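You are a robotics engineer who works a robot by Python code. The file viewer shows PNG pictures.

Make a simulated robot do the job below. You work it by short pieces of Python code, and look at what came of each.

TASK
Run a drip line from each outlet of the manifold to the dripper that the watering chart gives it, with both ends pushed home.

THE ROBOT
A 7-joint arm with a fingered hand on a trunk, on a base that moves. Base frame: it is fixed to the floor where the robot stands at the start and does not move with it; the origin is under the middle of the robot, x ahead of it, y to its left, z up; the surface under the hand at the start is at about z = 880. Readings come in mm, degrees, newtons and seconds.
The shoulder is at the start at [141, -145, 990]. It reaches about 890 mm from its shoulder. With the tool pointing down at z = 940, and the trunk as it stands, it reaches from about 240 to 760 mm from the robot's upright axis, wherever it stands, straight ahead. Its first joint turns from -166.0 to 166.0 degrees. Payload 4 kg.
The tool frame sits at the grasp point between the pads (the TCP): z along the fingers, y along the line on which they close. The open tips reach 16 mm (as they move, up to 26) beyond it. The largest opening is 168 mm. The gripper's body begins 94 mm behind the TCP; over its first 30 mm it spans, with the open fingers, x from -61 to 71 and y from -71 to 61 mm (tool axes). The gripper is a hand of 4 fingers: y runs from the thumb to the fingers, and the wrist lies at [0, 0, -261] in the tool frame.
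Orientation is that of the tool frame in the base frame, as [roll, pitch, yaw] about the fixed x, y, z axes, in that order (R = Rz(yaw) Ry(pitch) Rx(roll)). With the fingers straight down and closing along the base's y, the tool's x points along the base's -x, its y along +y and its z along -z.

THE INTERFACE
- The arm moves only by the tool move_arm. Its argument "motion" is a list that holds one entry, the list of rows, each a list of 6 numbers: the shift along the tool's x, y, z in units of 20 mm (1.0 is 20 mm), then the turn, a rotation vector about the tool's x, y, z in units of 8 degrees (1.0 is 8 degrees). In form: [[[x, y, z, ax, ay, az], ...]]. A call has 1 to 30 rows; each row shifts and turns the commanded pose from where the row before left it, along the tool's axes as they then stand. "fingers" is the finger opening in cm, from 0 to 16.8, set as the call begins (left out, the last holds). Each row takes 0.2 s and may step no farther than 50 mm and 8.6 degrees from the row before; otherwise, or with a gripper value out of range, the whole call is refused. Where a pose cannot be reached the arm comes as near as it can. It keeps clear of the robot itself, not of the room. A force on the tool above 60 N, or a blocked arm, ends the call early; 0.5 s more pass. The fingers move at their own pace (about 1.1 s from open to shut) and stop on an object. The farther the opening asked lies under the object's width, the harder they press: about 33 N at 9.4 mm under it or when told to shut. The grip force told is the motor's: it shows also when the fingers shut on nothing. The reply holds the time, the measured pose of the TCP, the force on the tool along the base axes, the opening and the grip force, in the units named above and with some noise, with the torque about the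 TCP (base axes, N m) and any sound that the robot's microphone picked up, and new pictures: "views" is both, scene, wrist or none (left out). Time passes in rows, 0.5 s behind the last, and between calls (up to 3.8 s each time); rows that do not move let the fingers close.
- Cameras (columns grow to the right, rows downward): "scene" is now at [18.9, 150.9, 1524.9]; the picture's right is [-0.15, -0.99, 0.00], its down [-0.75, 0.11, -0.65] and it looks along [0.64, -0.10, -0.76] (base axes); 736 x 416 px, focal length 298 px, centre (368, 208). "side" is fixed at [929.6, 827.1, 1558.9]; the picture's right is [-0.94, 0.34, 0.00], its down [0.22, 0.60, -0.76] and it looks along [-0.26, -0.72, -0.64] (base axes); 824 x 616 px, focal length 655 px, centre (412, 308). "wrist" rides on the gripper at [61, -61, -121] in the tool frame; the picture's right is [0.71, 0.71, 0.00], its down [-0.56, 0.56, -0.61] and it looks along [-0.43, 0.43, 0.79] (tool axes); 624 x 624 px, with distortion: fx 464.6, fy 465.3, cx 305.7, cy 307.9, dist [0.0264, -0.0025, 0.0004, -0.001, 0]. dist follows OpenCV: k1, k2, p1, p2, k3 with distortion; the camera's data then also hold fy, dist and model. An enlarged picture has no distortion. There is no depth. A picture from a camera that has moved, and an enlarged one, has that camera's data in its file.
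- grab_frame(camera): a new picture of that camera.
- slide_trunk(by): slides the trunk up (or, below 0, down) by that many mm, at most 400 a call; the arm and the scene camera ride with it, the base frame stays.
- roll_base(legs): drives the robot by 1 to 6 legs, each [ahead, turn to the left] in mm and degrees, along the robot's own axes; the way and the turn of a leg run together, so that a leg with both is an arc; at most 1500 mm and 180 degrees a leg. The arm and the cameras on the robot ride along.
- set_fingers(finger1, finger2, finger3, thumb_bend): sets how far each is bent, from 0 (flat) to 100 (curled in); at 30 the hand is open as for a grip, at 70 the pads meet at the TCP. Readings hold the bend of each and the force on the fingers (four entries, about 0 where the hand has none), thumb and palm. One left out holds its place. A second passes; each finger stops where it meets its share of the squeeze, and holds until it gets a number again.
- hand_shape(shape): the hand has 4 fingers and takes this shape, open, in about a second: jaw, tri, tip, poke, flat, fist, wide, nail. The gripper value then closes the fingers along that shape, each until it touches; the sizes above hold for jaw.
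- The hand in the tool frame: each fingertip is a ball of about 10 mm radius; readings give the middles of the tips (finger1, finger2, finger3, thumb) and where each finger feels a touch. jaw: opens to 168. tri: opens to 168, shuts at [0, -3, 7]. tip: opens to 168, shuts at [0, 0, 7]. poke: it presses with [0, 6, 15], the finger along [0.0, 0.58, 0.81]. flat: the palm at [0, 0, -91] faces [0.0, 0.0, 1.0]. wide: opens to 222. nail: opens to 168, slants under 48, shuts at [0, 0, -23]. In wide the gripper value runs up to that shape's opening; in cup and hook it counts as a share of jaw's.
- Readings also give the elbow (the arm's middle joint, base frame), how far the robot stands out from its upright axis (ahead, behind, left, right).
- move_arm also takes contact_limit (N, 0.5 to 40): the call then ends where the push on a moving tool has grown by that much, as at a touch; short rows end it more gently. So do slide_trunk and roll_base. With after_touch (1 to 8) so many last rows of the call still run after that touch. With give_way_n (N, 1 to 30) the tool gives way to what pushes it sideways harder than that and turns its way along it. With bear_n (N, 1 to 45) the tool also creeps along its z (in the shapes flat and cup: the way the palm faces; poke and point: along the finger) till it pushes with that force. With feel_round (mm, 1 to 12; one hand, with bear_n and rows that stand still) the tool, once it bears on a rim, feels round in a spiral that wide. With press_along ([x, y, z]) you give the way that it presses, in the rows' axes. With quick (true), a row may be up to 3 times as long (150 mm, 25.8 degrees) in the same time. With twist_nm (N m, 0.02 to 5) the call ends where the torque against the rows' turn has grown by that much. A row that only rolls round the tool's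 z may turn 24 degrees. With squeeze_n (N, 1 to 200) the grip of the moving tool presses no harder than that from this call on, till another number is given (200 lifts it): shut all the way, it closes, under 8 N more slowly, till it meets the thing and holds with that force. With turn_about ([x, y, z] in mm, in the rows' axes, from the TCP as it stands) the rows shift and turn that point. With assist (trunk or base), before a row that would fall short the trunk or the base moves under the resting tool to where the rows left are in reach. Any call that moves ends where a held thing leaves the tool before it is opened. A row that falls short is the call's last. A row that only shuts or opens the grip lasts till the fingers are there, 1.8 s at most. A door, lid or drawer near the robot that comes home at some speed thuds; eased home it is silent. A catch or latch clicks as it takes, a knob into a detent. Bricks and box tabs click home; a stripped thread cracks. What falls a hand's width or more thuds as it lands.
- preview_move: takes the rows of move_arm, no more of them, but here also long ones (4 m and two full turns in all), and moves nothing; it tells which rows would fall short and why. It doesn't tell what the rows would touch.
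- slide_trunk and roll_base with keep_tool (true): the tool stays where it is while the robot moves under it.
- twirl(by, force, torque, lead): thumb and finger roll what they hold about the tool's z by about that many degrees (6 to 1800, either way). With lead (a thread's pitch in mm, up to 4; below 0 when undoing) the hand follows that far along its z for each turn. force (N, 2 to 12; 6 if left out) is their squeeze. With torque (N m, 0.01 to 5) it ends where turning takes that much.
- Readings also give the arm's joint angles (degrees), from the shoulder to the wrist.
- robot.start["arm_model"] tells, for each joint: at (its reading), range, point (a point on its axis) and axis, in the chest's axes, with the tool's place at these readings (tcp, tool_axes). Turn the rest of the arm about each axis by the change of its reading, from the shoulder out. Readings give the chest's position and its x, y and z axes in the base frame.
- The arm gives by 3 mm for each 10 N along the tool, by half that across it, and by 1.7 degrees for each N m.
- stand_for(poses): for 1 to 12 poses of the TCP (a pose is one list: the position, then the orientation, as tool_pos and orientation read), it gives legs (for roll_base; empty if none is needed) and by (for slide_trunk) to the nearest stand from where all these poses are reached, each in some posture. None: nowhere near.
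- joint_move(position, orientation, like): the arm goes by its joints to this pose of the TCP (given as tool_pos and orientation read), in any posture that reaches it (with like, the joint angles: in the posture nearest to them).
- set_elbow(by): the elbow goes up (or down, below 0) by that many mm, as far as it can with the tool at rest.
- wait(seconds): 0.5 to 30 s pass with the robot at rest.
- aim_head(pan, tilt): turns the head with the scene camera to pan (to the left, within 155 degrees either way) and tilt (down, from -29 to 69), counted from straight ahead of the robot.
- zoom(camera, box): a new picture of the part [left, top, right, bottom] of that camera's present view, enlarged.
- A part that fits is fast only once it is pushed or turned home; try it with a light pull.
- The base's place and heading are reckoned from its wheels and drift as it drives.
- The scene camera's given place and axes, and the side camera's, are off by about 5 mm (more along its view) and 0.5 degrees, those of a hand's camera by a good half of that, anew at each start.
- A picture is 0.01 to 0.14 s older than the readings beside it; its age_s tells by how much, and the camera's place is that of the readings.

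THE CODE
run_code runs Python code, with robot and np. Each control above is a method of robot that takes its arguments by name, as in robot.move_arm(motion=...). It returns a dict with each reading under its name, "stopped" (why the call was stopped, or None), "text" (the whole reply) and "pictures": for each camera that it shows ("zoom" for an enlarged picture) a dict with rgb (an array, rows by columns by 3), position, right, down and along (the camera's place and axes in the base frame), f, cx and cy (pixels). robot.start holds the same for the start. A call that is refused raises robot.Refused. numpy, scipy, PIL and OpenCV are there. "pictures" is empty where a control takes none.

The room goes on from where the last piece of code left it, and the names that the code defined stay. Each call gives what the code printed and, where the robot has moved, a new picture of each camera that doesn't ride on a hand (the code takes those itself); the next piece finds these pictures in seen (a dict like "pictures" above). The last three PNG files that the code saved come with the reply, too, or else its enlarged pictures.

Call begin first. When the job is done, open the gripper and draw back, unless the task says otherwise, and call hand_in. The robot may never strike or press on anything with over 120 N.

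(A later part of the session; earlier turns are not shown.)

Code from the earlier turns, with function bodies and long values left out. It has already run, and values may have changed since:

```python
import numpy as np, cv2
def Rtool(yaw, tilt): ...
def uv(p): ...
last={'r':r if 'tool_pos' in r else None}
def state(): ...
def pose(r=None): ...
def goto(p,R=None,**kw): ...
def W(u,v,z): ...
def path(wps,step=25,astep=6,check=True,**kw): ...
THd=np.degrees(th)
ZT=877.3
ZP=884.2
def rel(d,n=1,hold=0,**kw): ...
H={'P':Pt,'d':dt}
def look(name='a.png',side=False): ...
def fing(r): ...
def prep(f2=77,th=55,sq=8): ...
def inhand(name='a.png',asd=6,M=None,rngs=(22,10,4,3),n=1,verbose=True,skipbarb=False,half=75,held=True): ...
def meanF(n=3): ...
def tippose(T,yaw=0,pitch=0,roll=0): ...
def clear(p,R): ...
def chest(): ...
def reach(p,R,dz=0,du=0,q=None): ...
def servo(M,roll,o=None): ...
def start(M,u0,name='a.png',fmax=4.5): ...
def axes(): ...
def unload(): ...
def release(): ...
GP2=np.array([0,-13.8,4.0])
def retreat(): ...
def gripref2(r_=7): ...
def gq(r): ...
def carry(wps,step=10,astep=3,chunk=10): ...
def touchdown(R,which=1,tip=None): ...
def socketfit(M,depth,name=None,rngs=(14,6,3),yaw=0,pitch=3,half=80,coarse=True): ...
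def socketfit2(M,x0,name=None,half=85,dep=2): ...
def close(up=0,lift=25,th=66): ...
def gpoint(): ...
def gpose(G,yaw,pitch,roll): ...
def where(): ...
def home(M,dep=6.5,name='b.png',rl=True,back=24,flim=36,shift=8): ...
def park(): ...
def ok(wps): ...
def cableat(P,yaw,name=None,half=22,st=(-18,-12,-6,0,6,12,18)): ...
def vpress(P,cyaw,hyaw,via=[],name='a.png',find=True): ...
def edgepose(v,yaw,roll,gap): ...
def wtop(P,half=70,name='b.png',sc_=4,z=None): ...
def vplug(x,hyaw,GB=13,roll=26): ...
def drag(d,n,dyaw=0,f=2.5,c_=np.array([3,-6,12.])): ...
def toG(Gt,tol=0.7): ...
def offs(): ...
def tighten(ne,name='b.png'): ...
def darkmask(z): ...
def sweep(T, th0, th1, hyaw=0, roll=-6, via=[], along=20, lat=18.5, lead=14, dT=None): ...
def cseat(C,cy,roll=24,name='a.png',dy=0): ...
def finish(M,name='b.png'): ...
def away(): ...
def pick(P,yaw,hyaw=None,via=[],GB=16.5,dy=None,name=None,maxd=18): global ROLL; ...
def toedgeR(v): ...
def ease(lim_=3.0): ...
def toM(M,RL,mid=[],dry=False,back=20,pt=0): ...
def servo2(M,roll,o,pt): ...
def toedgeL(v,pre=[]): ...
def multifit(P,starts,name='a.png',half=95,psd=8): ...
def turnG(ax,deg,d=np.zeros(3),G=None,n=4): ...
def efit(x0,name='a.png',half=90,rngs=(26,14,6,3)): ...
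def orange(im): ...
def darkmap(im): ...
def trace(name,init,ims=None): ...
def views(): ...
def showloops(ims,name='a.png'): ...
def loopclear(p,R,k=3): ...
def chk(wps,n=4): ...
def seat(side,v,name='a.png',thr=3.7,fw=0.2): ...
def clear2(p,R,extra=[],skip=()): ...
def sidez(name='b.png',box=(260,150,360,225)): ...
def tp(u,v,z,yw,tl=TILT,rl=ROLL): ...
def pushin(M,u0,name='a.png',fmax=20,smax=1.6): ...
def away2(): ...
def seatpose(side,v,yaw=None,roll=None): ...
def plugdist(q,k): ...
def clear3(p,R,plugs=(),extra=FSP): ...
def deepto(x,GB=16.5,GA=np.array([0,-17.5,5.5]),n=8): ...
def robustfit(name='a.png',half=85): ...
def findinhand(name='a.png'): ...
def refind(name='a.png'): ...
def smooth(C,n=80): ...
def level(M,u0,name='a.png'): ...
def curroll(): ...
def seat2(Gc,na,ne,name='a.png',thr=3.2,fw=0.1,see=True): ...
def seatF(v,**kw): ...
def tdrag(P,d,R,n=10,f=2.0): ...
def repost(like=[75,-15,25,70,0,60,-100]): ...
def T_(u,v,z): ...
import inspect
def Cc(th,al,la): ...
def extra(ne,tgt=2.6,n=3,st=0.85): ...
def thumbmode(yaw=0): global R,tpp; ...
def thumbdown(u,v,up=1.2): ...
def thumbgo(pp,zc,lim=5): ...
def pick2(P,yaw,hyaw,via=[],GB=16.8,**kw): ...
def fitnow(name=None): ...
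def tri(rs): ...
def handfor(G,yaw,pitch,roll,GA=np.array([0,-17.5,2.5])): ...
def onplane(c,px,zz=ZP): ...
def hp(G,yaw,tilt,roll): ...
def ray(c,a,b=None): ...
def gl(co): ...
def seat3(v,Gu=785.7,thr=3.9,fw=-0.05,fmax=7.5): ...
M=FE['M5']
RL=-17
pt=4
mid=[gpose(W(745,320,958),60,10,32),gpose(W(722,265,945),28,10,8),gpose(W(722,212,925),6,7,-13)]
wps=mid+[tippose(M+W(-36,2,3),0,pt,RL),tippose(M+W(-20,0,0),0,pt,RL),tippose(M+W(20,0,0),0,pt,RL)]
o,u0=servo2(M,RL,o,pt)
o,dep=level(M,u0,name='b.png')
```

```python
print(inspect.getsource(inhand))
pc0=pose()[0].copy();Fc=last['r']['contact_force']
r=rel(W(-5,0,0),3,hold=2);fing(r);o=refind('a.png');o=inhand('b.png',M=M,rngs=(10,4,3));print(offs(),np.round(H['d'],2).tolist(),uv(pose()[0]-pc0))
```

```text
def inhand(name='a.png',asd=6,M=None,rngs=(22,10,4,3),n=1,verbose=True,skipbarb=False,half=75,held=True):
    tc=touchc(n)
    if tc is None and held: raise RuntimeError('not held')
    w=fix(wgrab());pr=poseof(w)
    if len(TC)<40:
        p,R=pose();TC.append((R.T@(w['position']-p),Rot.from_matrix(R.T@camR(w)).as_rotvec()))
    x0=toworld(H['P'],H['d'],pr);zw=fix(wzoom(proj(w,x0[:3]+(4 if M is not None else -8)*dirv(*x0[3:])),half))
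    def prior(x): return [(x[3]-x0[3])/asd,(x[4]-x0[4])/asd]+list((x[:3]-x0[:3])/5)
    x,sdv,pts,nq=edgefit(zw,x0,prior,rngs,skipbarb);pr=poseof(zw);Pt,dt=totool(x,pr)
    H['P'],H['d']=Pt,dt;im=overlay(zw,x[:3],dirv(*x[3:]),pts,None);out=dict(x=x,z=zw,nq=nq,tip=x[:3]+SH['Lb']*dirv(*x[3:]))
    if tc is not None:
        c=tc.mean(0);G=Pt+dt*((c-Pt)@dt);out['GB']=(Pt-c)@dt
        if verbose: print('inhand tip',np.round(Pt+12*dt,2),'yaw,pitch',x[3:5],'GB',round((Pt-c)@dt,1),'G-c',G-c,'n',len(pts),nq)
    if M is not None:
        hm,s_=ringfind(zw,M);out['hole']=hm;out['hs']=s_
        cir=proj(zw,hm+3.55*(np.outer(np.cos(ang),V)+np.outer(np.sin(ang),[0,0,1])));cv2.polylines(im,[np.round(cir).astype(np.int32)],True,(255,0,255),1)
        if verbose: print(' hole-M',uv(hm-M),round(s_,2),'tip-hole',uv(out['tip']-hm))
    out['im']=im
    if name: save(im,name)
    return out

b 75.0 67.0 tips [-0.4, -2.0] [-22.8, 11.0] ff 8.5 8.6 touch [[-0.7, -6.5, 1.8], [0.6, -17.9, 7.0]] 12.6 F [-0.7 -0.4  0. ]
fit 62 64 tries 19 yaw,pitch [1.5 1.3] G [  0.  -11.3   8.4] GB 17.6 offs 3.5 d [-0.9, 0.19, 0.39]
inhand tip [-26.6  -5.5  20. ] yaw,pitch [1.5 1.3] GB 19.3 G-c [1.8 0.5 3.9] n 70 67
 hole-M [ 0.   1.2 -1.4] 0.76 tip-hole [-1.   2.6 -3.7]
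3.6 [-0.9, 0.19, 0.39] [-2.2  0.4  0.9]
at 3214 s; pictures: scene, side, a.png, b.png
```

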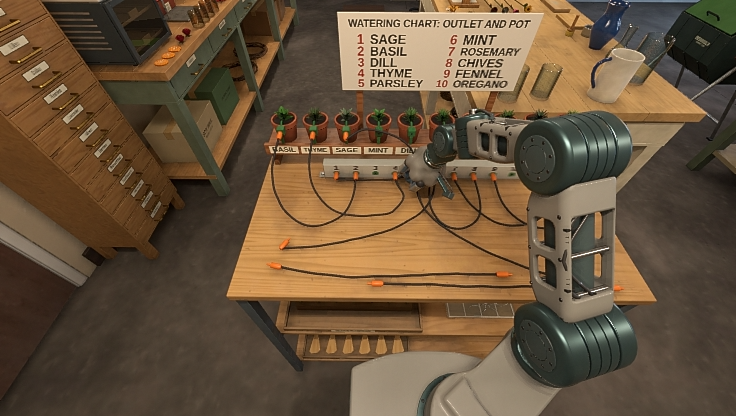

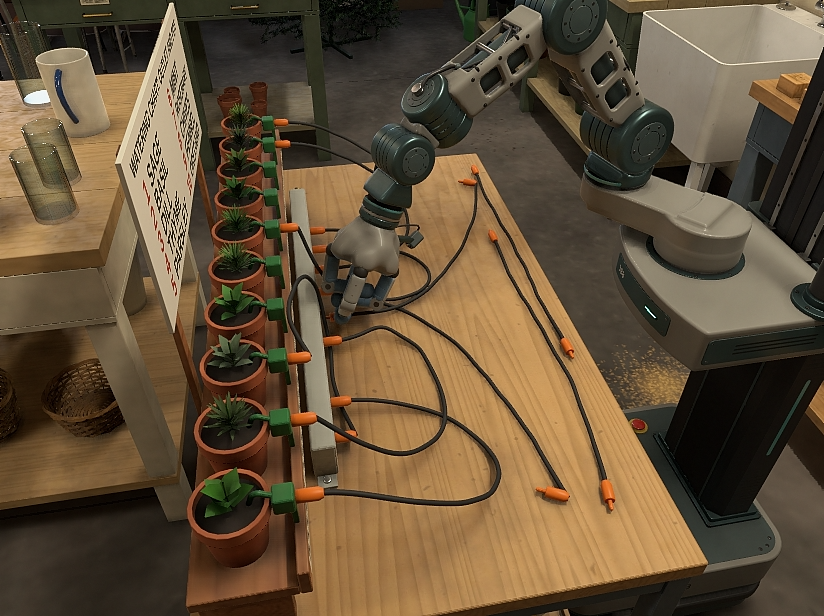

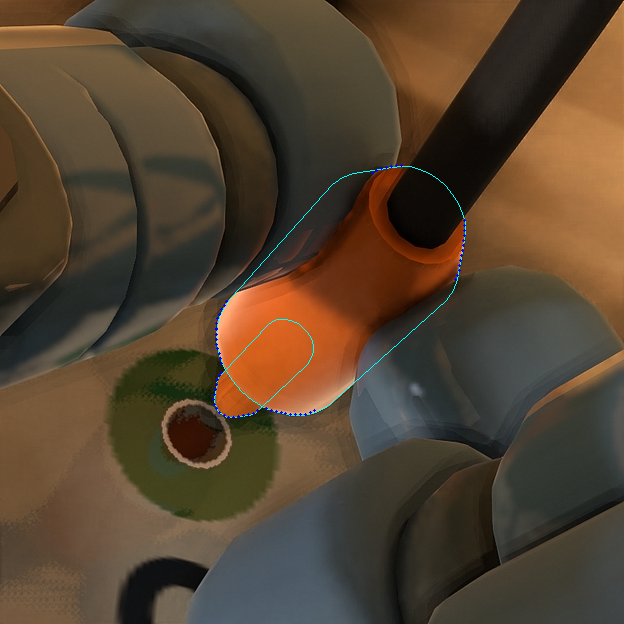

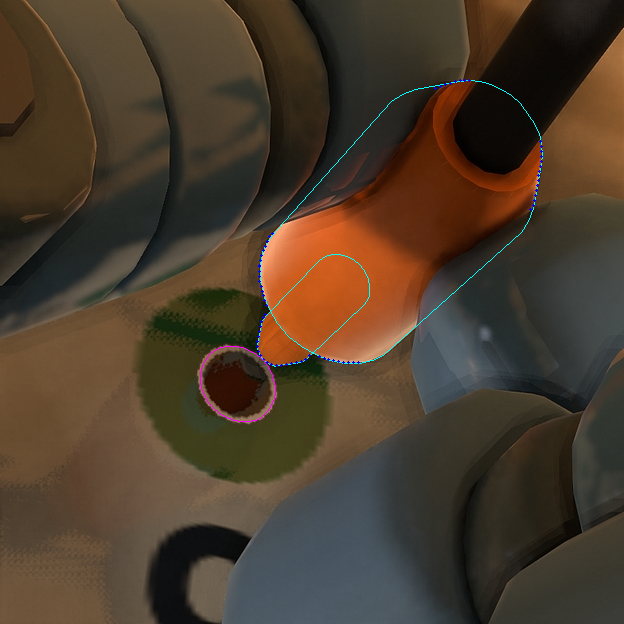

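```python
r=rel(W(-0.7,-2.4,3.3),3,hold=2);fing(r);o=inhand('a.png',M=M,rngs=(10,4,3));print(offs())
e=uv(o['tip']-o['hole'])
r=rel(W(0,-e[1]*0.8,-e[2]*0.8),1,hold=2)
r=rel(W(2.0-e[0],0,0),8,hold=1,contact_limit=3);fing(r);o=inhand('b.png',M=M,rngs=(10,4,3));print(offs(),last['r']['finger forces'])
```

```text
b 75.0 67.0 tips [0.0, -1.3] [-22.8, 11.0] ff 8.4 8.5 touch [[0.6, -7.1, 1.0], [0.5, -17.5, 7.4]] 12.2 F [-0.8 -0.  -1.3]
inhand tip [-26.7  -5.5  20. ] yaw,pitch [1.3 1.3] GB 19.8 G-c [1.6 0.4 3.6] n 71 68
 hole-M [-0.   0.5 -0.5] 0.65 tip-hole [-1.4 -0.2 -0.4]
3.3
b 75.0 67.0 tips [0.0, -1.3] [-22.8, 11.0] ff 8.4 8.5 touch [[-0.2, -6.1, 0.4], [-0.2, -18.6, 6.7]] 14.0 F [-0.5 -0.1  0.3]
inhand tip [-26.1  -5.6  19.6] yaw,pitch [2.  0.6] GB 19.2 G-c [1.6 0.4 3.3] n 70 67
 hole-M [-0.   0.7 -0.5] 0.54 tip-hole [ 1.7  0.3 -1.1]
2.6 [0.0, 8.4, 0.0, 0.1, 8.5, 0.0]
at 3218 s; pictures: scene, side, a.png, b.png
```

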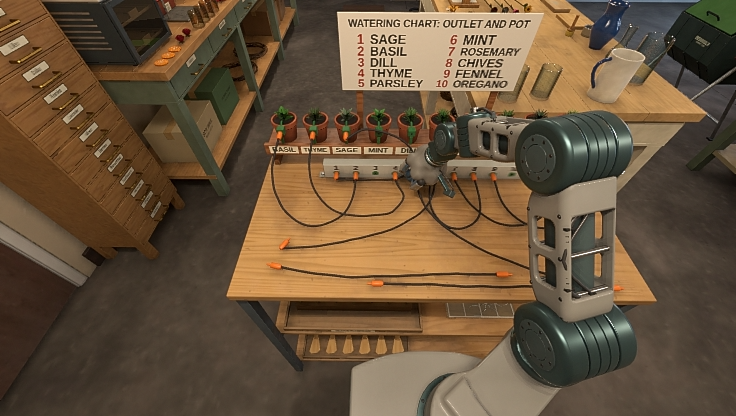

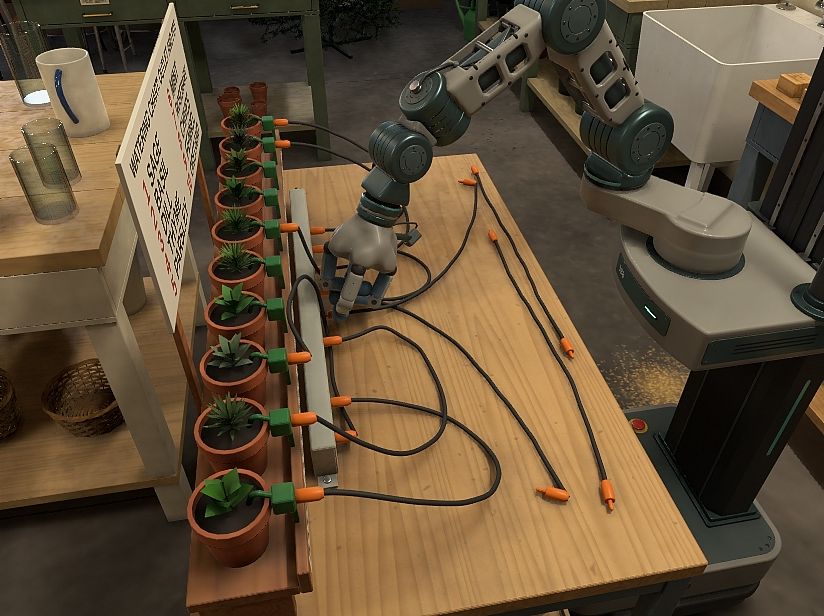

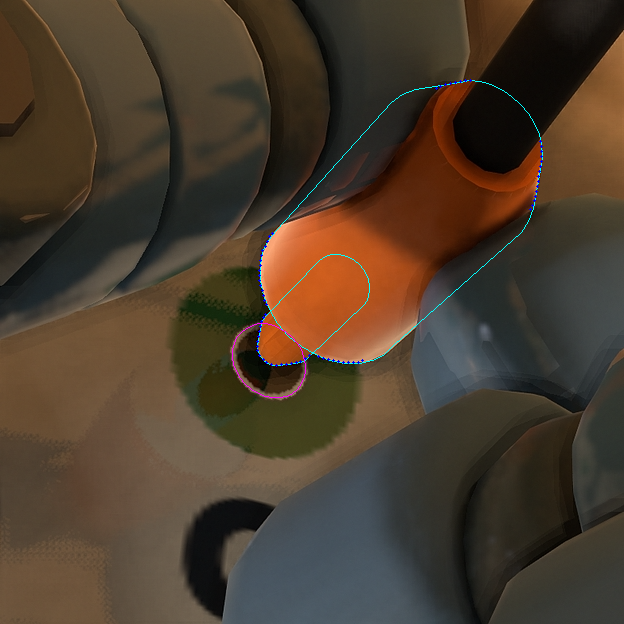

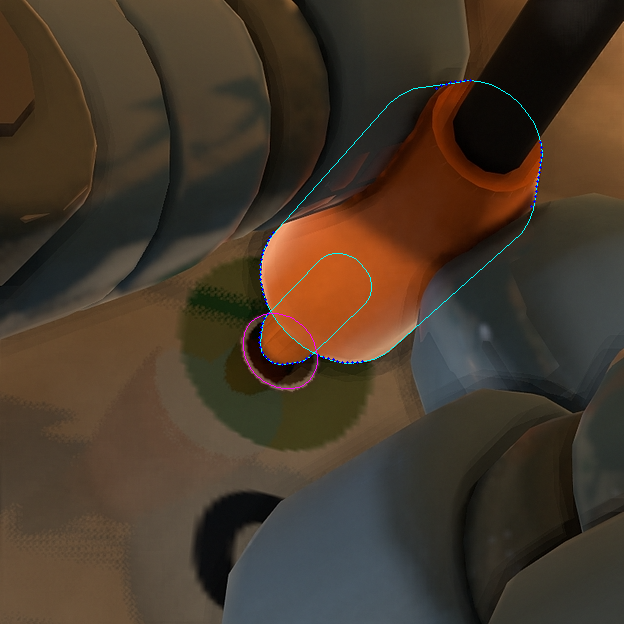

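```python
rel(W(0,-0.2,0.7),1,hold=1)
o,dep,snap=pushin(M,0.0);print(dep,snap,last['r']['finger forces'])
```

```text
b 75.0 68.0 tips [-0.2, -1.6] [-19.3, 10.3] ff 8.2 8.2 touch [[-1.0, -3.8, 2.9], [-0.3, -15.7, 7.5]] 12.8 F [-1.4  0.7 -0.7]
  depth [ 5.2  0.8 -1.1] [ 2.7 -0.5]
  depth [ 6.8  1.2 -1.8] slip [ 0.3  0.1 -0.3] [ 0.9 -1.8] F [-3.6  0.3 -0.1] ff [0.1, 8.6] [-4.1  5.6] [] 40
  depth [ 6.6  1.9 -1.1] slip [ 0.1  0.1 -0.4] [ 0.8 -2.3] F [-4.4 -0.3 -0.6] ff [0.0, 8.5] [-3.2  4.2] [] 40
  depth [ 7.7  0.2 -0.5] slip [-0.1 -0.1 -0.1] [ 0.2 -1.7] F [-4.2 -0.1 -0.1] ff [0.1, 8.0] [-4.1  4. ] [] 40
  depth [ 8.2  0.5 -0.6] slip [-0.3 -0.2  0.2] [ 0.2 -0.9] F [-5.8  0.   0.5] ff [0.0, 8.6] [-3.2  4.7] [] 39
  depth [ 9.7  0.1 -3. ] slip [-0.7 -0.5  0.2] [-0.2 -1.3] F [-8.2  0.3 -0.3] ff [0.0, 8.6] [-2.6  5.2] [] 40
  depth [ 8.1  1.3 -0.1] slip [-3.1 -0.5  0.8] [ 0.3 -1.3] F [-3.9  0.7 -1.3] ff [0.0, 7.7] [-1.8  7. ] [] 42
8.063699219162162 False [0.1, 7.7, 0.0, 0.1, 7.7, 0.0]
at 3232 s; pictures: scene, side, a.png
```

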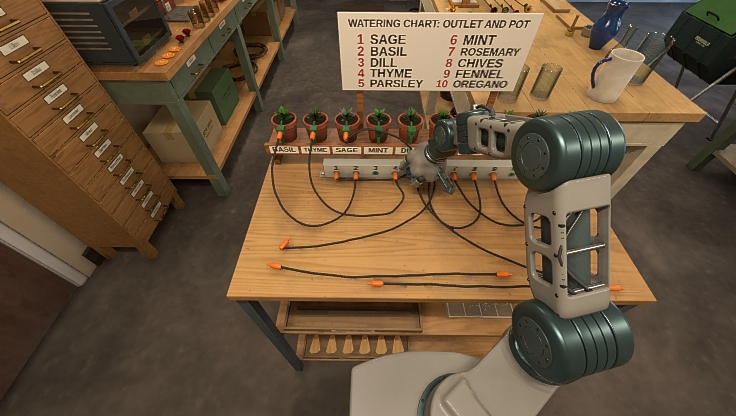

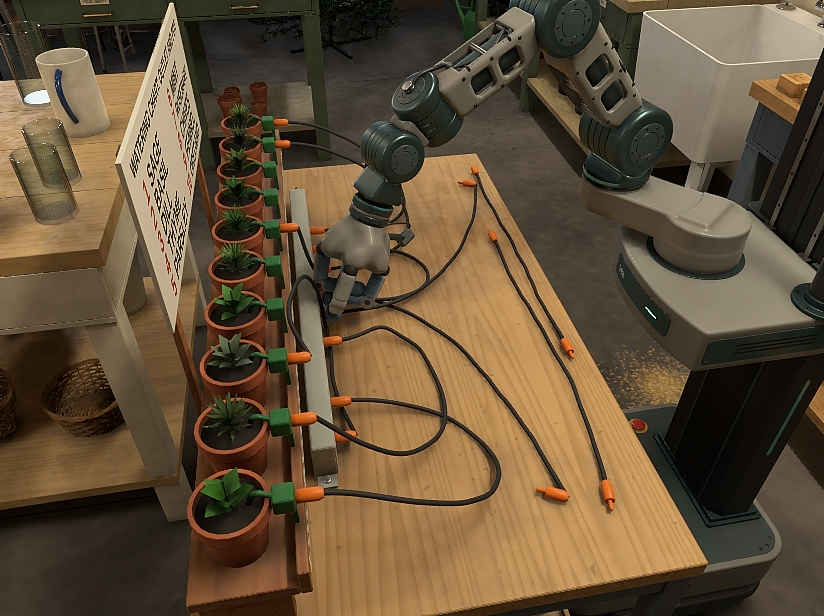

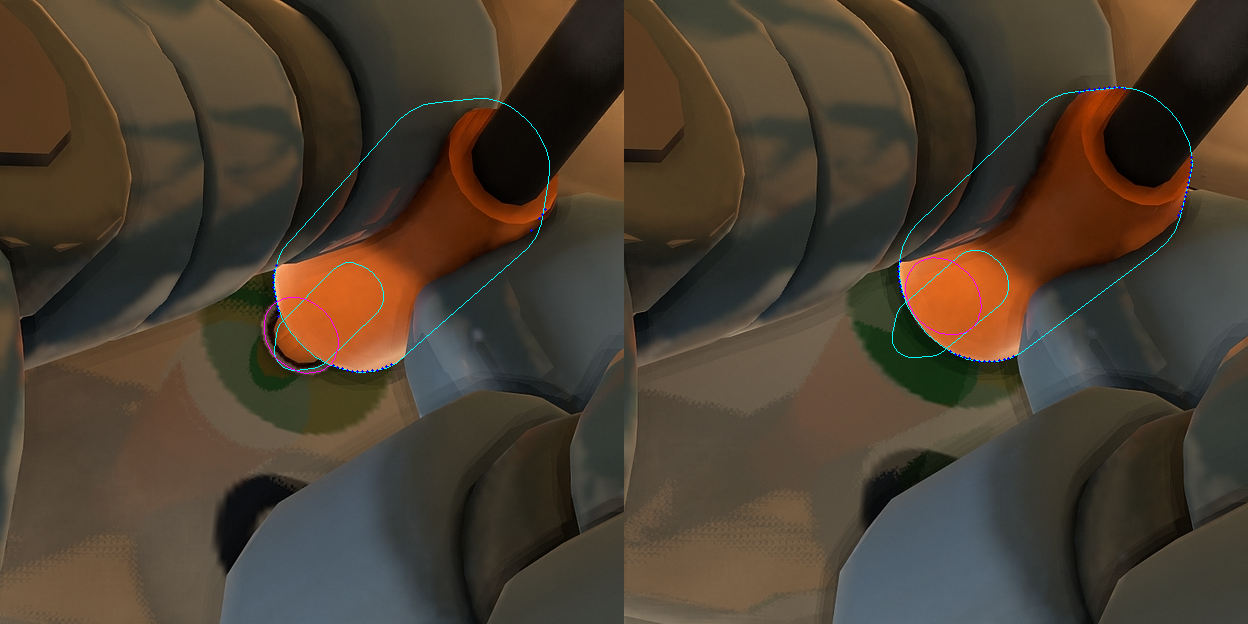

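```python
p,R_=pose();print('thumb open',uv(p+R_@np.array([0,-39,6.5])),'now',uv(p+R_@np.array(last['r']['fingertips'][3])),GP2)
if uv(p+R_@np.array([0,-39,6.5]))[2]>889.5:
    snap=home(M,dep,shift=10)
```

```text
thumb open [760.8 163.4 893.7] now [766.1 184.6 895.9] [  0.  -13.8   4. ]
socket: face-M [-4.7  0.1 -0.2] yaw,pitch [3.  1.5] n 90 89
  to taper [ 0.8  1.5 -5.3]
b 76.0 68.0 tips [-2.0, -1.2] [-21.5, 11.9] ff 12.4 11.9 touch [[-4.4, -4.6, 4.8], [-2.8, -16.4, 11.3]] 13.6 F [-3.9 -2.7  3. ]
   [0.2 0.3 0. ] F [-8.4 -1.6  2. ] [0.0, 13.7] 14.3 []
   [-0.3  2.5 -1.1] F [-14.6  -0.4   1.4] [0.1, 15.3] 14.1 []
   [-0.   2.4 -1.1] F [-16.    0.2   1.4] [0.0, 16.4] 12.9 []
   [4.3 0.9 0. ] F [-10.4  -0.7   0.6] [0.0, 15.0] 12.2 ['heard: snap']
   [4.8 0.8 0. ] F [-13.7  -0.2   1.1] [0.0, 16.4] 11.8 []
   [6.3 0.1 2.4] F [-15.6   0.3   1. ] [0.0, 17.7] 12.6 []
socket: face-M [ 0.4  0.7 -1.2] yaw,pitch [0.8 0.7] n 113 109
SNAP
at 3257 s; pictures: scene, side, b.png
```

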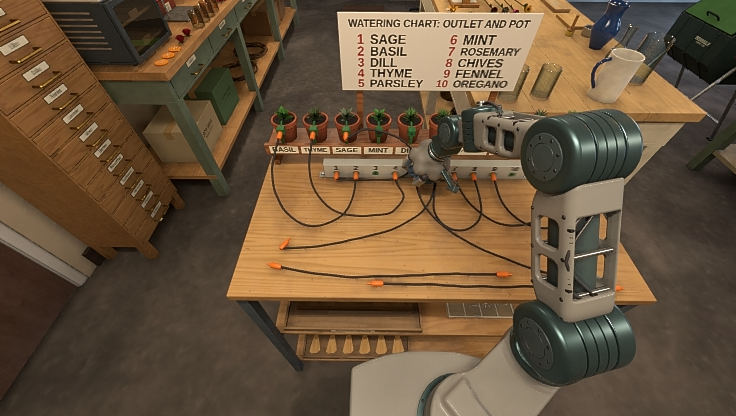

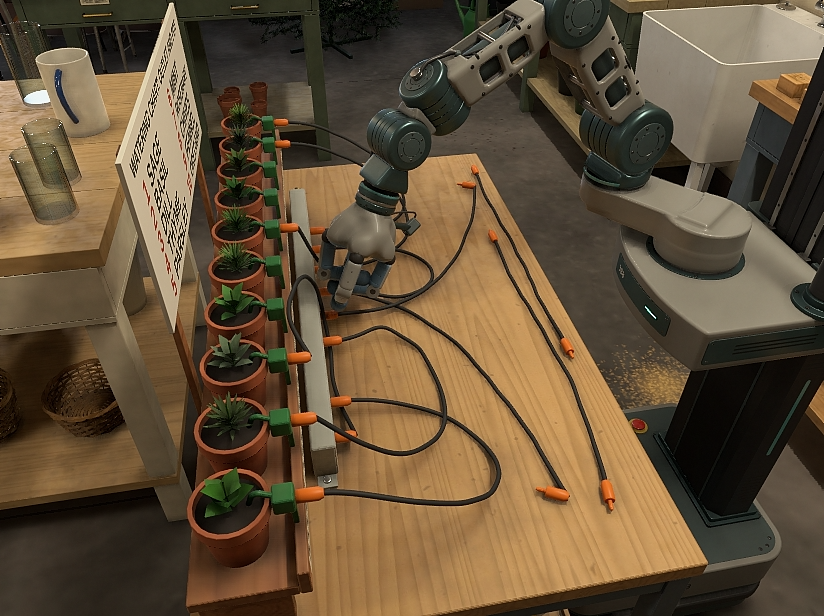

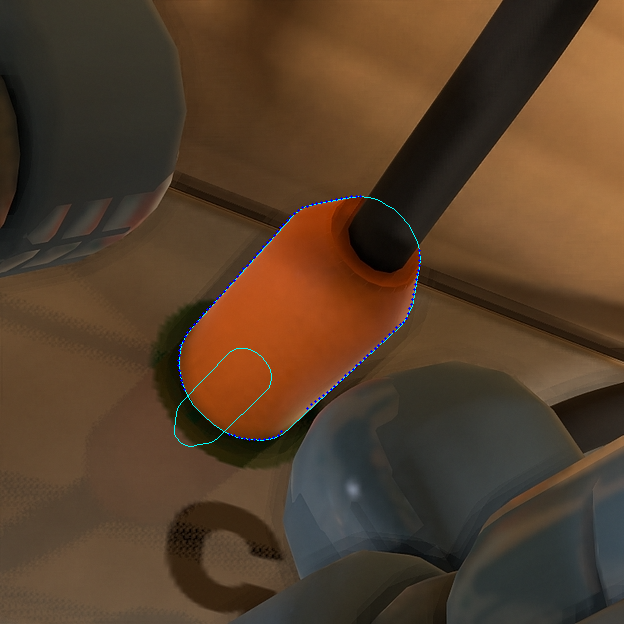

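```python
for d_ in (W(-8,3,14),W(-14,22,16),W(-12,40,25),W(-20,15,45)):
    r=rel(d_,5,contact_limit=4)
    if r['stopped']: break
print(last['r']['finger forces']);sidez('c.png',(270,190,470,340))
if not r['stopped']:
    park();z=look('a.png')
```

```text
[0.0, 0.0, 0.0, 0.0, 0.0, 0.0]
at 3271 s; pictures: scene, side, c.png, a.png
```

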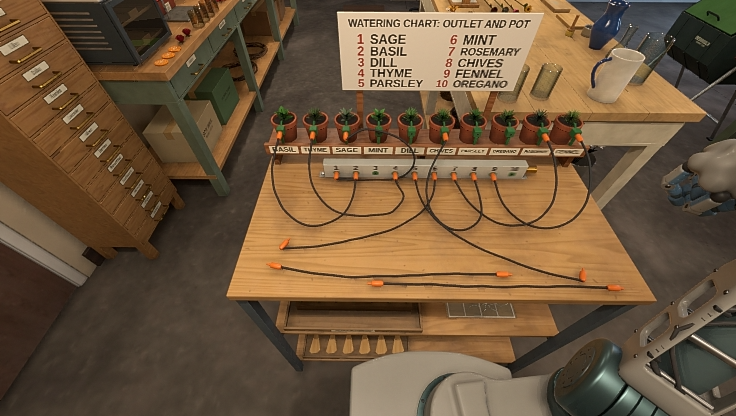

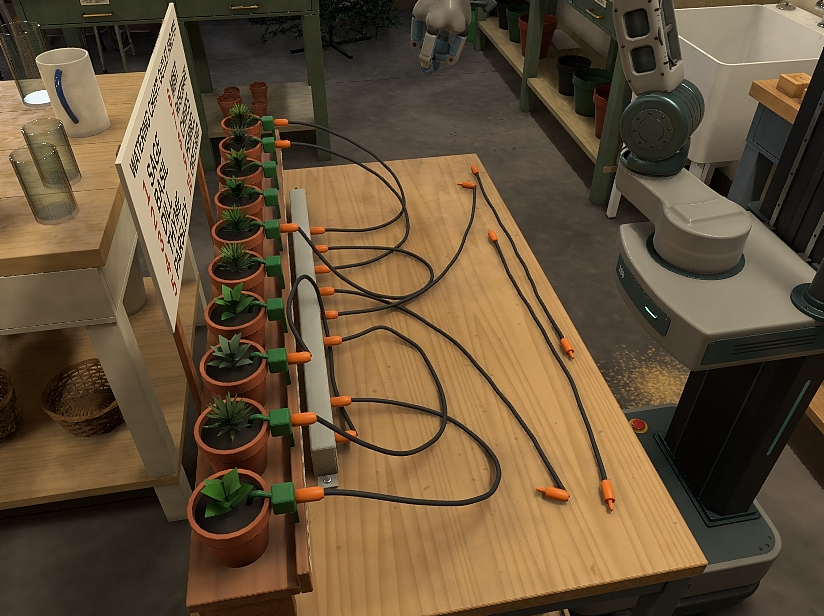

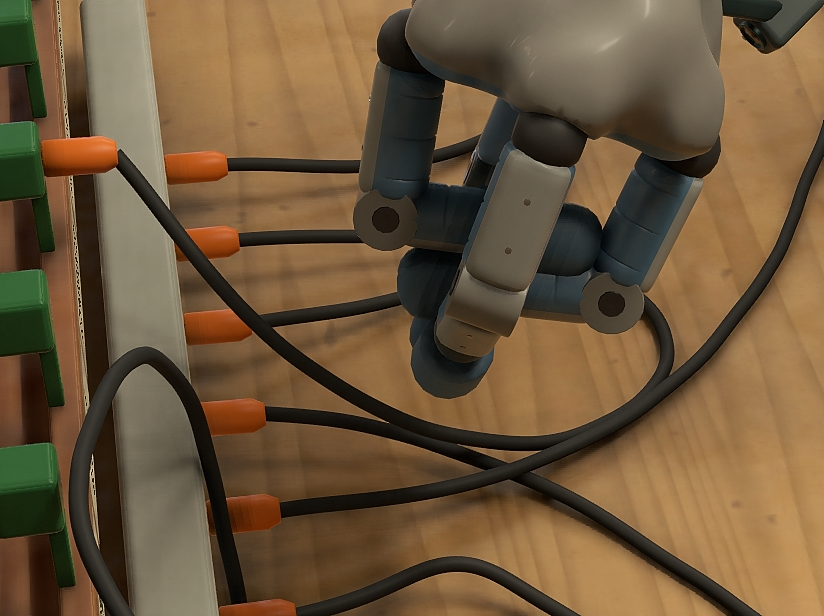

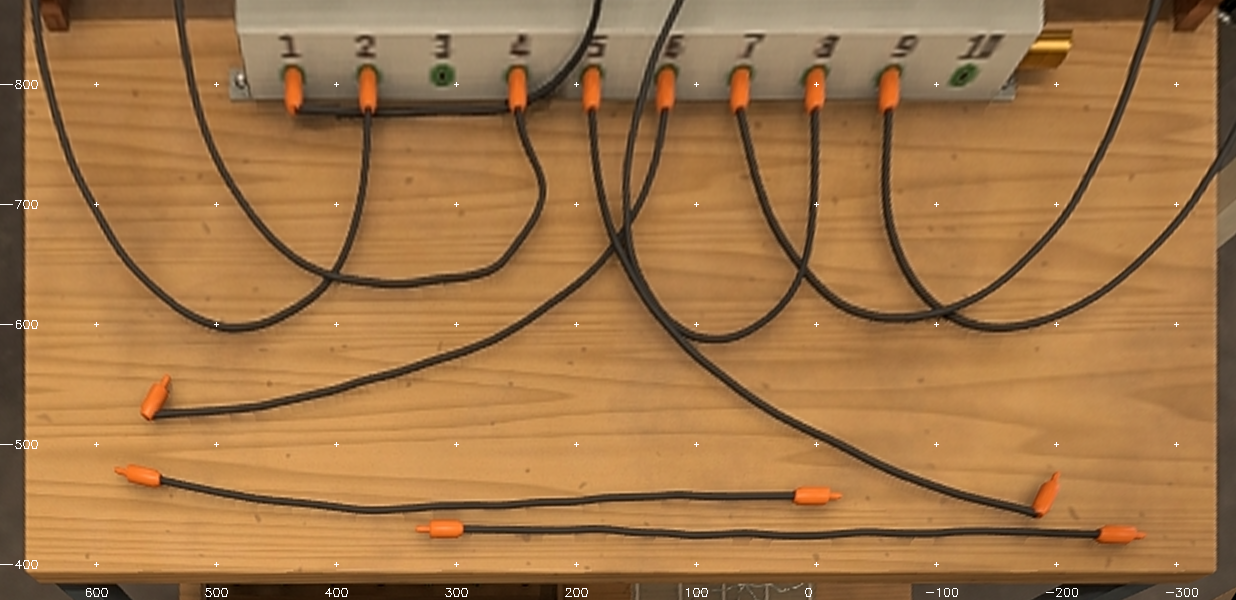

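```python
print(last['r']['joint angles'])
thumbmode(-30)
wps=[(W(560,-200,1080),Rtool(THd,15)),T_(450,-165,990),T_(440,-165,935)]
if chk(wps):
    path(wps);state();print(last['r']['joint angles']);wtop(W(455,-170,ZT),70,'b.png',4,z=ZP-2)
```

```text
[83.8, -38.7, 15.8, 79.8, -11.4, 69.7, -93.9]
    ((218.0, (40, 0, -39), 'table'), (140, 'c9', (0, -24, 11)))
    ((135.0, (40, 0, -39), 'table'), (139, 'c9', (0, -24, 11)))
    ((80.0, (40, 0, -39), 'table'), (136, 'c9', (0, -24, 11)))
OK
[92.5, -67.4, -5.9, 138.2, -4.5, 26.9, -83.0]
at 3277 s; pictures: scene, side, b.png
```

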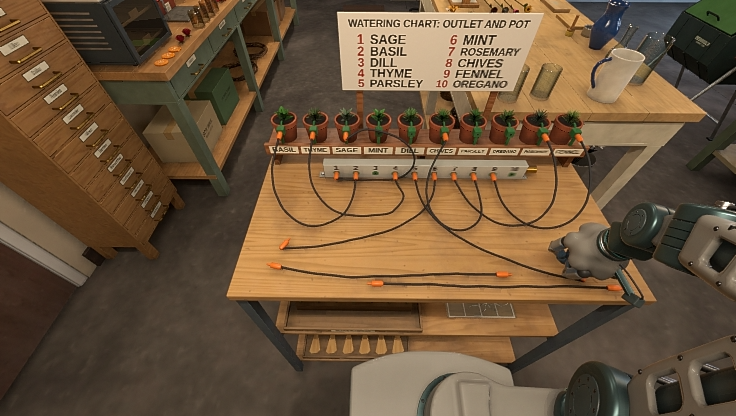

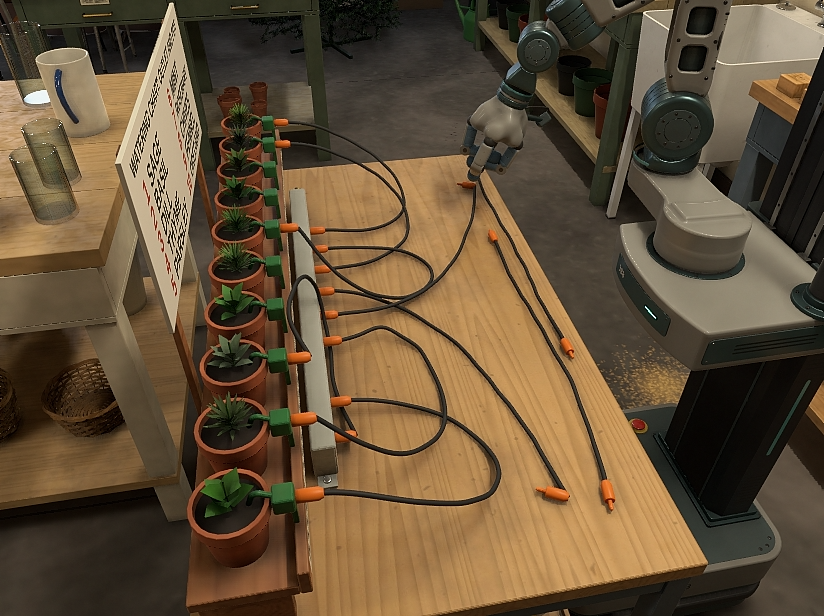

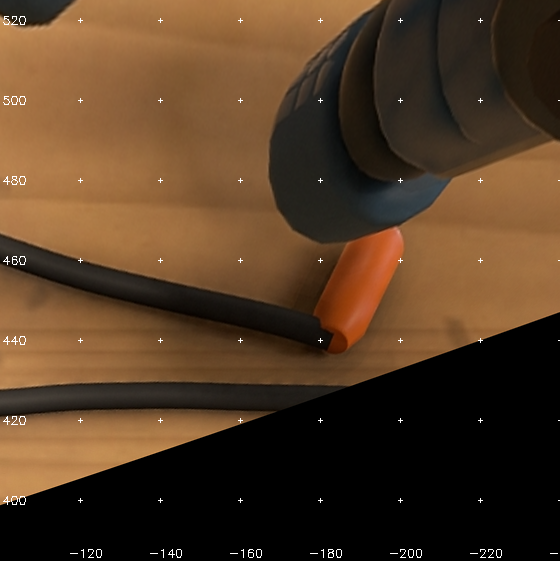

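```python
goto(*T_(437.5,-143,930));zc=thumbdown(437.5,-143)
thumbgo([(455,-162),(480,-180)],zc);rel(W(-3,0,0),1);rel([0,0,42],3);goto(*T_(470,-215,935));state()
wtop(W(485,-205,ZT),70,'b.png',4,z=ZP-2);sidez('c.png',(400,140,520,230))
```

```text
STOP stopped in row 10: the force on the tool changed by as much as was asked; the commanded po
zc 893.434124454668 [0.0, 0.1, 0.1, 0.1, 0.1, 0.1]
[ 480.1 -181.8  893.6] [0.0, 0.0, 0.1, 0.1, 0.0, 0.1] [-0.8  0.6  0.5]
at 3290 s; pictures: scene, side, b.png, c.png
```

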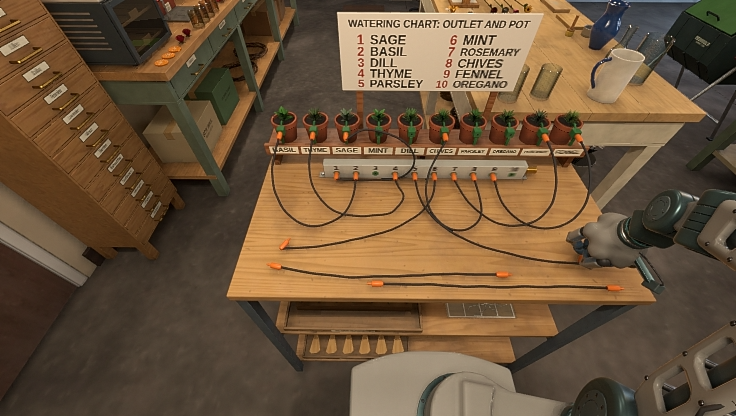

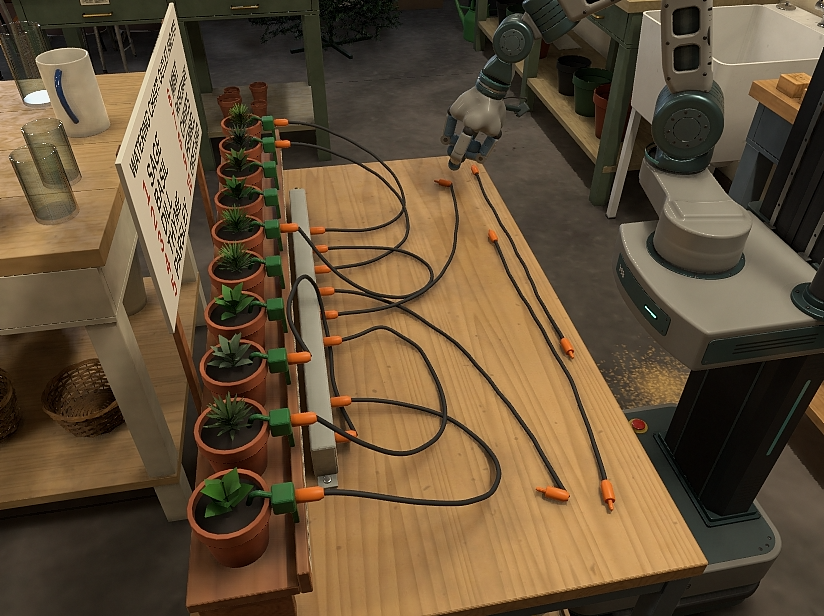

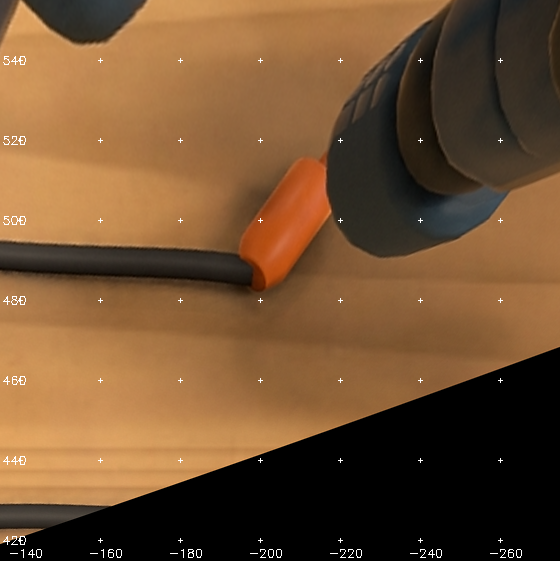

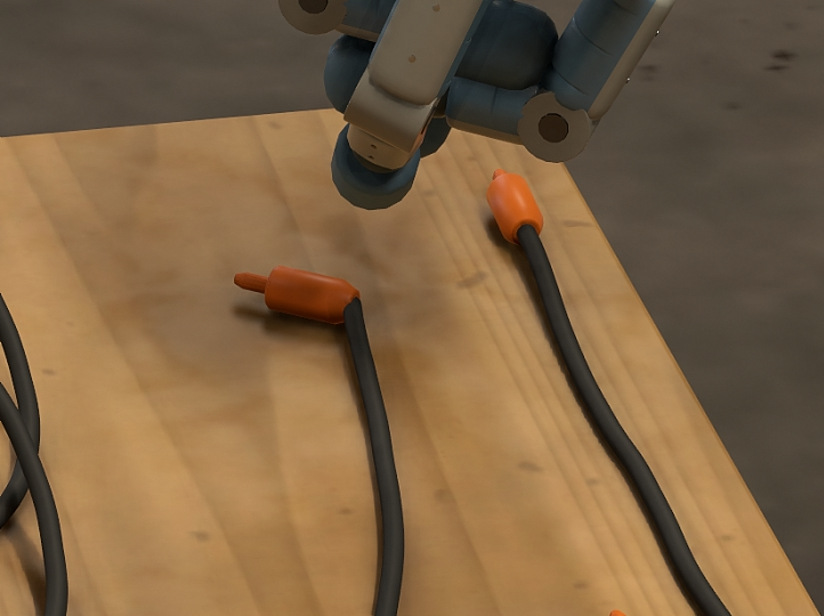

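```python
rel([0,0,20],2);prep(78,56,8)
o=pick2(W(498,-207,ZP),-35,-41,GB=16.5)
for v in (-120,-140):
    wps=[gpose(W(490,-175,925),-65,4,26),gpose(W(440,v,930),-88,4,22),gpose(W(396,v,900),-93,3,13)]
    print(v);chk(wps)
```

```text
plug [ 506.7 -212.   884.6] [-35.5   0.2] q 0.83 149 149 j [79.2, -79.9, 20.2, 119.0, 42.5, 34.2, -69.7]
dy -6 (223.1, (0, 43, -112), 'manifold') OK
STOP stopped in row 12: the force on the tool changed by as much as was asked; the commanded po
err [0.9 0.8 6.4] [0.1, 1.2, 0.0, 0.0, 0.0, 0.0]
b 77.0 56.0 tips [-4.1, -5.5] [-39.4, 6.7] ff 1.2 0.0 touch [[3.0, 3.0, -6.5], None] None F [ 0.3 -0.   0. ]
b 77.0 64.0 tips [-4.1, -5.5] [-28.2, 8.6] ff 2.9 8.7 touch [[-2.3, -7.0, 1.8], [4.1, -25.7, 16.0]] 24.3 F [-2.4 -2.2  6.1]
b 77.0 64.0 tips [-3.1, -4.1] [-26.7, 8.3] ff 5.8 5.6 touch [[-1.5, -7.1, 2.6], [1.1, -18.9, 7.7]] 13.1 F [ 0.6  0.  -0.2]
gq [-4.   6.7]
fit 74 75 tries 19 yaw,pitch [-41.7   1.4] G [  0.  -12.1  10.1] GB 16.2 offs 8.4 d [-0.93, 0.15, 0.34]
  f2 [ 504.7 -188.5  914.5] th [ 486.8 -208.3  913.6] G [ 497.6 -201.4  906.3] [  0.  -12.1  10.1]
offs 8.4
-120
    ((36.0, (0, 46, -38), 'table'), (48, 'c7', (0, 46, -38)))
    ((51.0, (0, 46, -38), 'table'), (57, 'c7', (0, 46, -38)))
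    ((35.1, (40, 0, -39), 'table'), (96, 'c7', (0, 46, -38)))
OK
-140
    ((36.0, (0, 46, -38), 'table'), (48, 'c7', (0, 46, -38)))
    ((51.0, (0, 46, -38), 'table'), (57, 'c7', (0, 46, -38)))
    ((35.1, (40, 0, -39), 'table'), (97, 'c7', (0, 46, -38)))
OK
at 3306 s; pictures: scene, side, a.png
```

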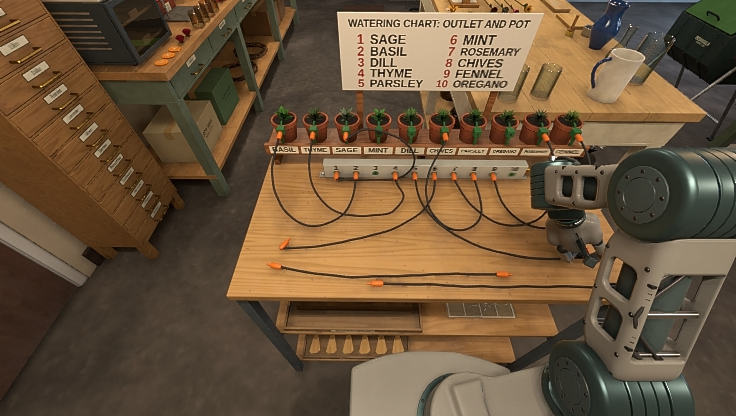

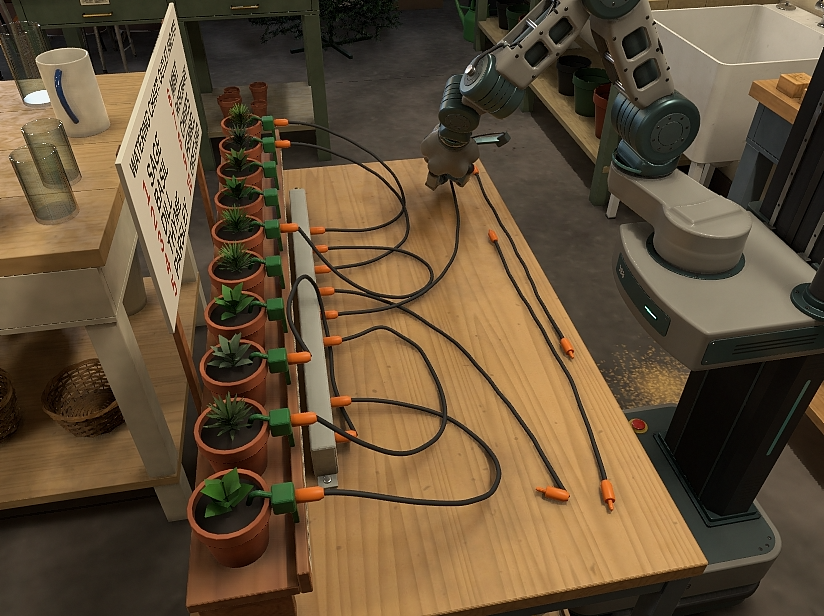

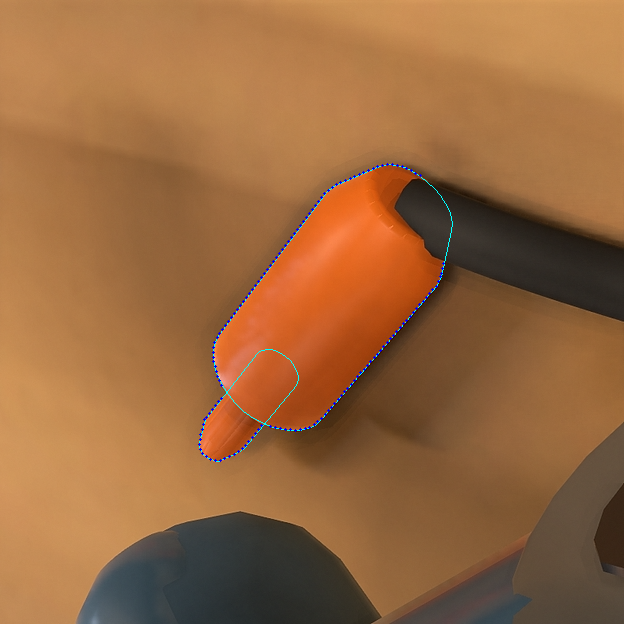

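```python
v=-125
carry([gpose(W(490,-175,925),-65,4,26),gpose(W(440,v,930),-88,4,22),gpose(W(396,v,900),-93,3,13)])
state();o=fitnow();where()
ne=seatF(v,see=False,fw=0.05,thr=3.6);where();print(np.round(H['d'],2).tolist())
```

```text
c [ 486.  -188.5  928.8] ff 5.8 5.6 13.8 [-3.7  6.8] F [0.7 0.  0. ]
  c [ 408.5 -154.8  912.2] ff 5.9 5.5 12.6 [-4.1  7.8] F [ 1.  -0.9 -0.8]
  c [ 394.8 -153.5  901.8] ff 5.8 5.6 13.0 [-4.7  6.6] F [0.1 0.7 0. ]
   G [  0.  -11.9  10.6] offs 8.9 GB 16.6 85 [-93.7   3.8] b 77.0 64.0 [-3.1, -4.1] [-26.7, 8.3] ff 5.7 5.6 [ 0.3  0.4 -0.4]
  f2 [ 409.1 -122.5  911.2] th [ 383.2 -121.2  904.9] G [ 396.6 -125.6  899.9] [  0.  -11.9  10.6]
STOP stopped in row 8: the force on the tool changed by as much as was asked; the commanded pos
b 77.0 64.0 tips [-3.1, -4.1] [-26.7, 8.3] ff 6.3 6.1 touch [[-1.1, -7.1, 3.2], [1.0, -18.9, 6.9]] 12.5 F [-0.4 -0.2  0.9]
  f2 [ 407.  -121.7  894.5] th [ 381.1 -120.5  888.2] G [ 394.6 -124.9  883.2] [  0.  -11.9  10.6]
    [  0.  -12.8   9.3] 7.2 16.7 85 [-92.4   0.8] ff 4.6 5.2 [-2.6 -1.   4.6]
    [  0.  -13.5   7.8] 6.0 17.2 91 [-92.2   0.7] ff 5.5 4.5 [-1.5 -0.7  6.4]
    [  0.  -13.9   7.4] 5.6 17.4 94 [-92.2   0.6] ff 4.8 3.5 [ 0.  -1.3  6. ]
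    [  0.  -14.    7.3] 5.4 17.5 93 [-92.2   0.6] ff 5.0 3.7 [-1.  -1.4  5.9]
    [  0.  -14.5   6.3] 4.3 18.1 93 [-92.2   0.8] ff 6.5 3.6 [-0.7 -1.   6.4]
    [  0.  -15.3   5.5] 3.6 18.5 97 [-91.8   0.7] ff 9.0 3.0 [ 0.  -1.2  7.4]
    [  0.  -15.6   5.3] 3.1 18.6 96 [-91.8   0.7] ff 10.2 3.1 [-0.6 -1.9  9. ]
  f2 [ 408.9 -121.7  891.9] th [ 382.6 -122.1  882.2] G [ 395.2 -123.7  884. ] [  0.  -15.6   5.3]
[-0.91, 0.18, 0.36]
at 3328 s; pictures: scene, side, a.png
```

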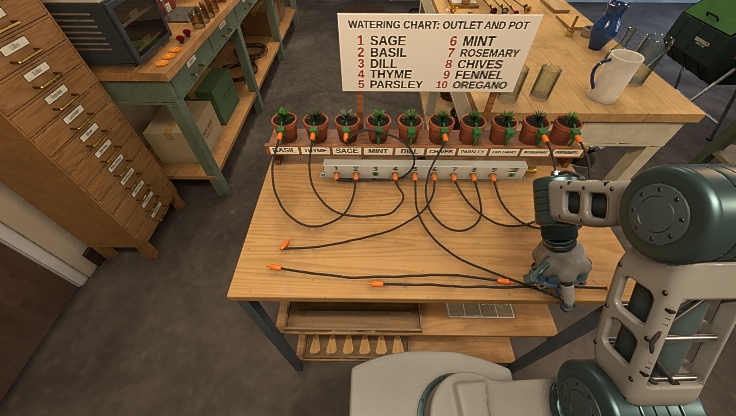

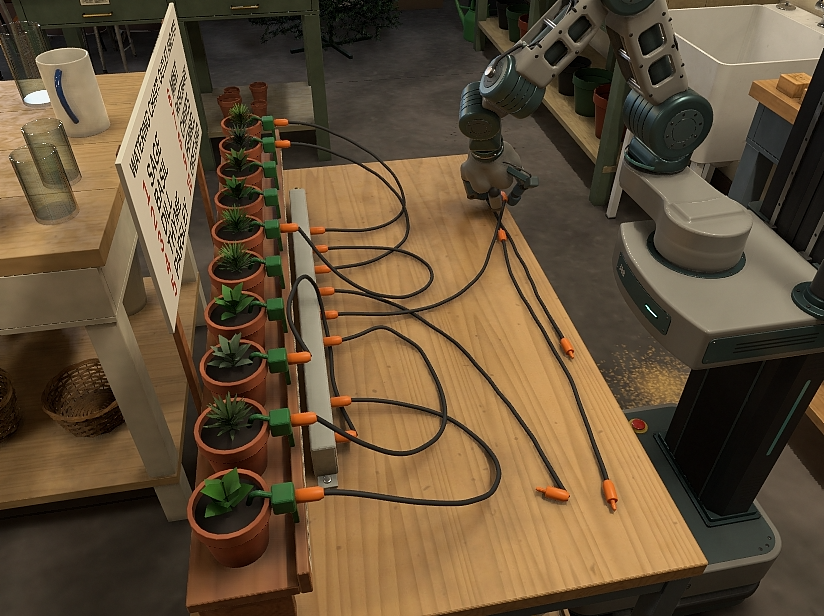

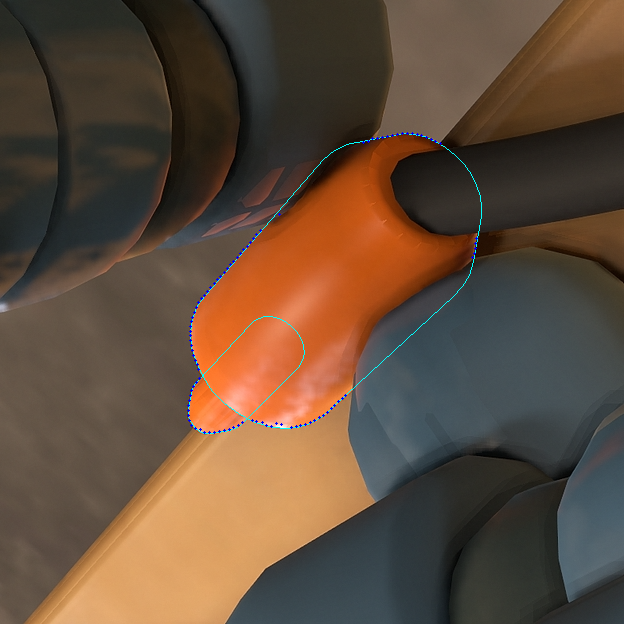

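```python
d=pose()[1]@H['d'];r=rel(1.8*d+0.4*ne,2,hold=2);o=fitnow()
ease();o=tighten(ne);print(np.round(H['d'],2).tolist())
```

```text
G [  0.  -15.7   5.1] offs 2.9 GB 18.5 98 [-91.8   0.6] b 78.0 63.0 [-4.7, -6.2] [-27.6, 9.9] ff 10.3 3.1 [1.1 0.8 9.6]
eased [0.3 1.4 3.2]
b 78.0 63.0 tips [-5.0, -6.4] [-28.6, 10.3] ff 5.7 3.2 touch [[0.9, -8.4, -2.6], [0.0, -22.1, 5.2]] 15.8 F [0.2 0.1 1.3]
b 78.0 66.0 tips [-4.7, -6.2] [-27.7, 11.7] ff 4.3 3.0 touch [[0.0, -7.8, -4.4], [-0.2, -21.8, 5.9]] 17.4 F [-0.5  0.5  2.4]
b 77.0 66.0 tips [-3.4, -3.5] [-25.6, 10.9] ff 14.4 12.1 touch [[1.4, -9.4, 0.9], [0.2, -20.4, 6.2]] 12.3 F [-0.1 -0.1  4.7]
b 76.0 66.0 tips [-3.6, -3.6] [-24.8, 10.9] ff 11.7 11.7 touch [[0.5, -7.6, 0.7], [0.4, -20.1, 6.5]] 13.8 F [ 0.3  0.2 -0.4]
b 76.0 67.0 tips [-3.6, -3.6] [-24.8, 10.9] ff 11.8 11.8 touch [[0.0, -8.4, 0.8], [0.6, -19.3, 7.4]] 12.8 F [ 0.2  0.8 -0.8]
fit 75 76 tries 19 yaw,pitch [-92.3   0.3] G [  0.  -13.2   8. ] GB 18.3 offs 4.2 d [-0.91, 0.17, 0.37]
  f2 [ 402.9 -123.8  902.9] th [ 378.7 -124.3  894.4] G [ 390.5 -125.8  894.5] [  0.  -13.2   8. ]
gq [-4.8  4.4] offs 4.2
[-0.91, 0.17, 0.37]
at 3340 s; pictures: scene, side, b.png
```

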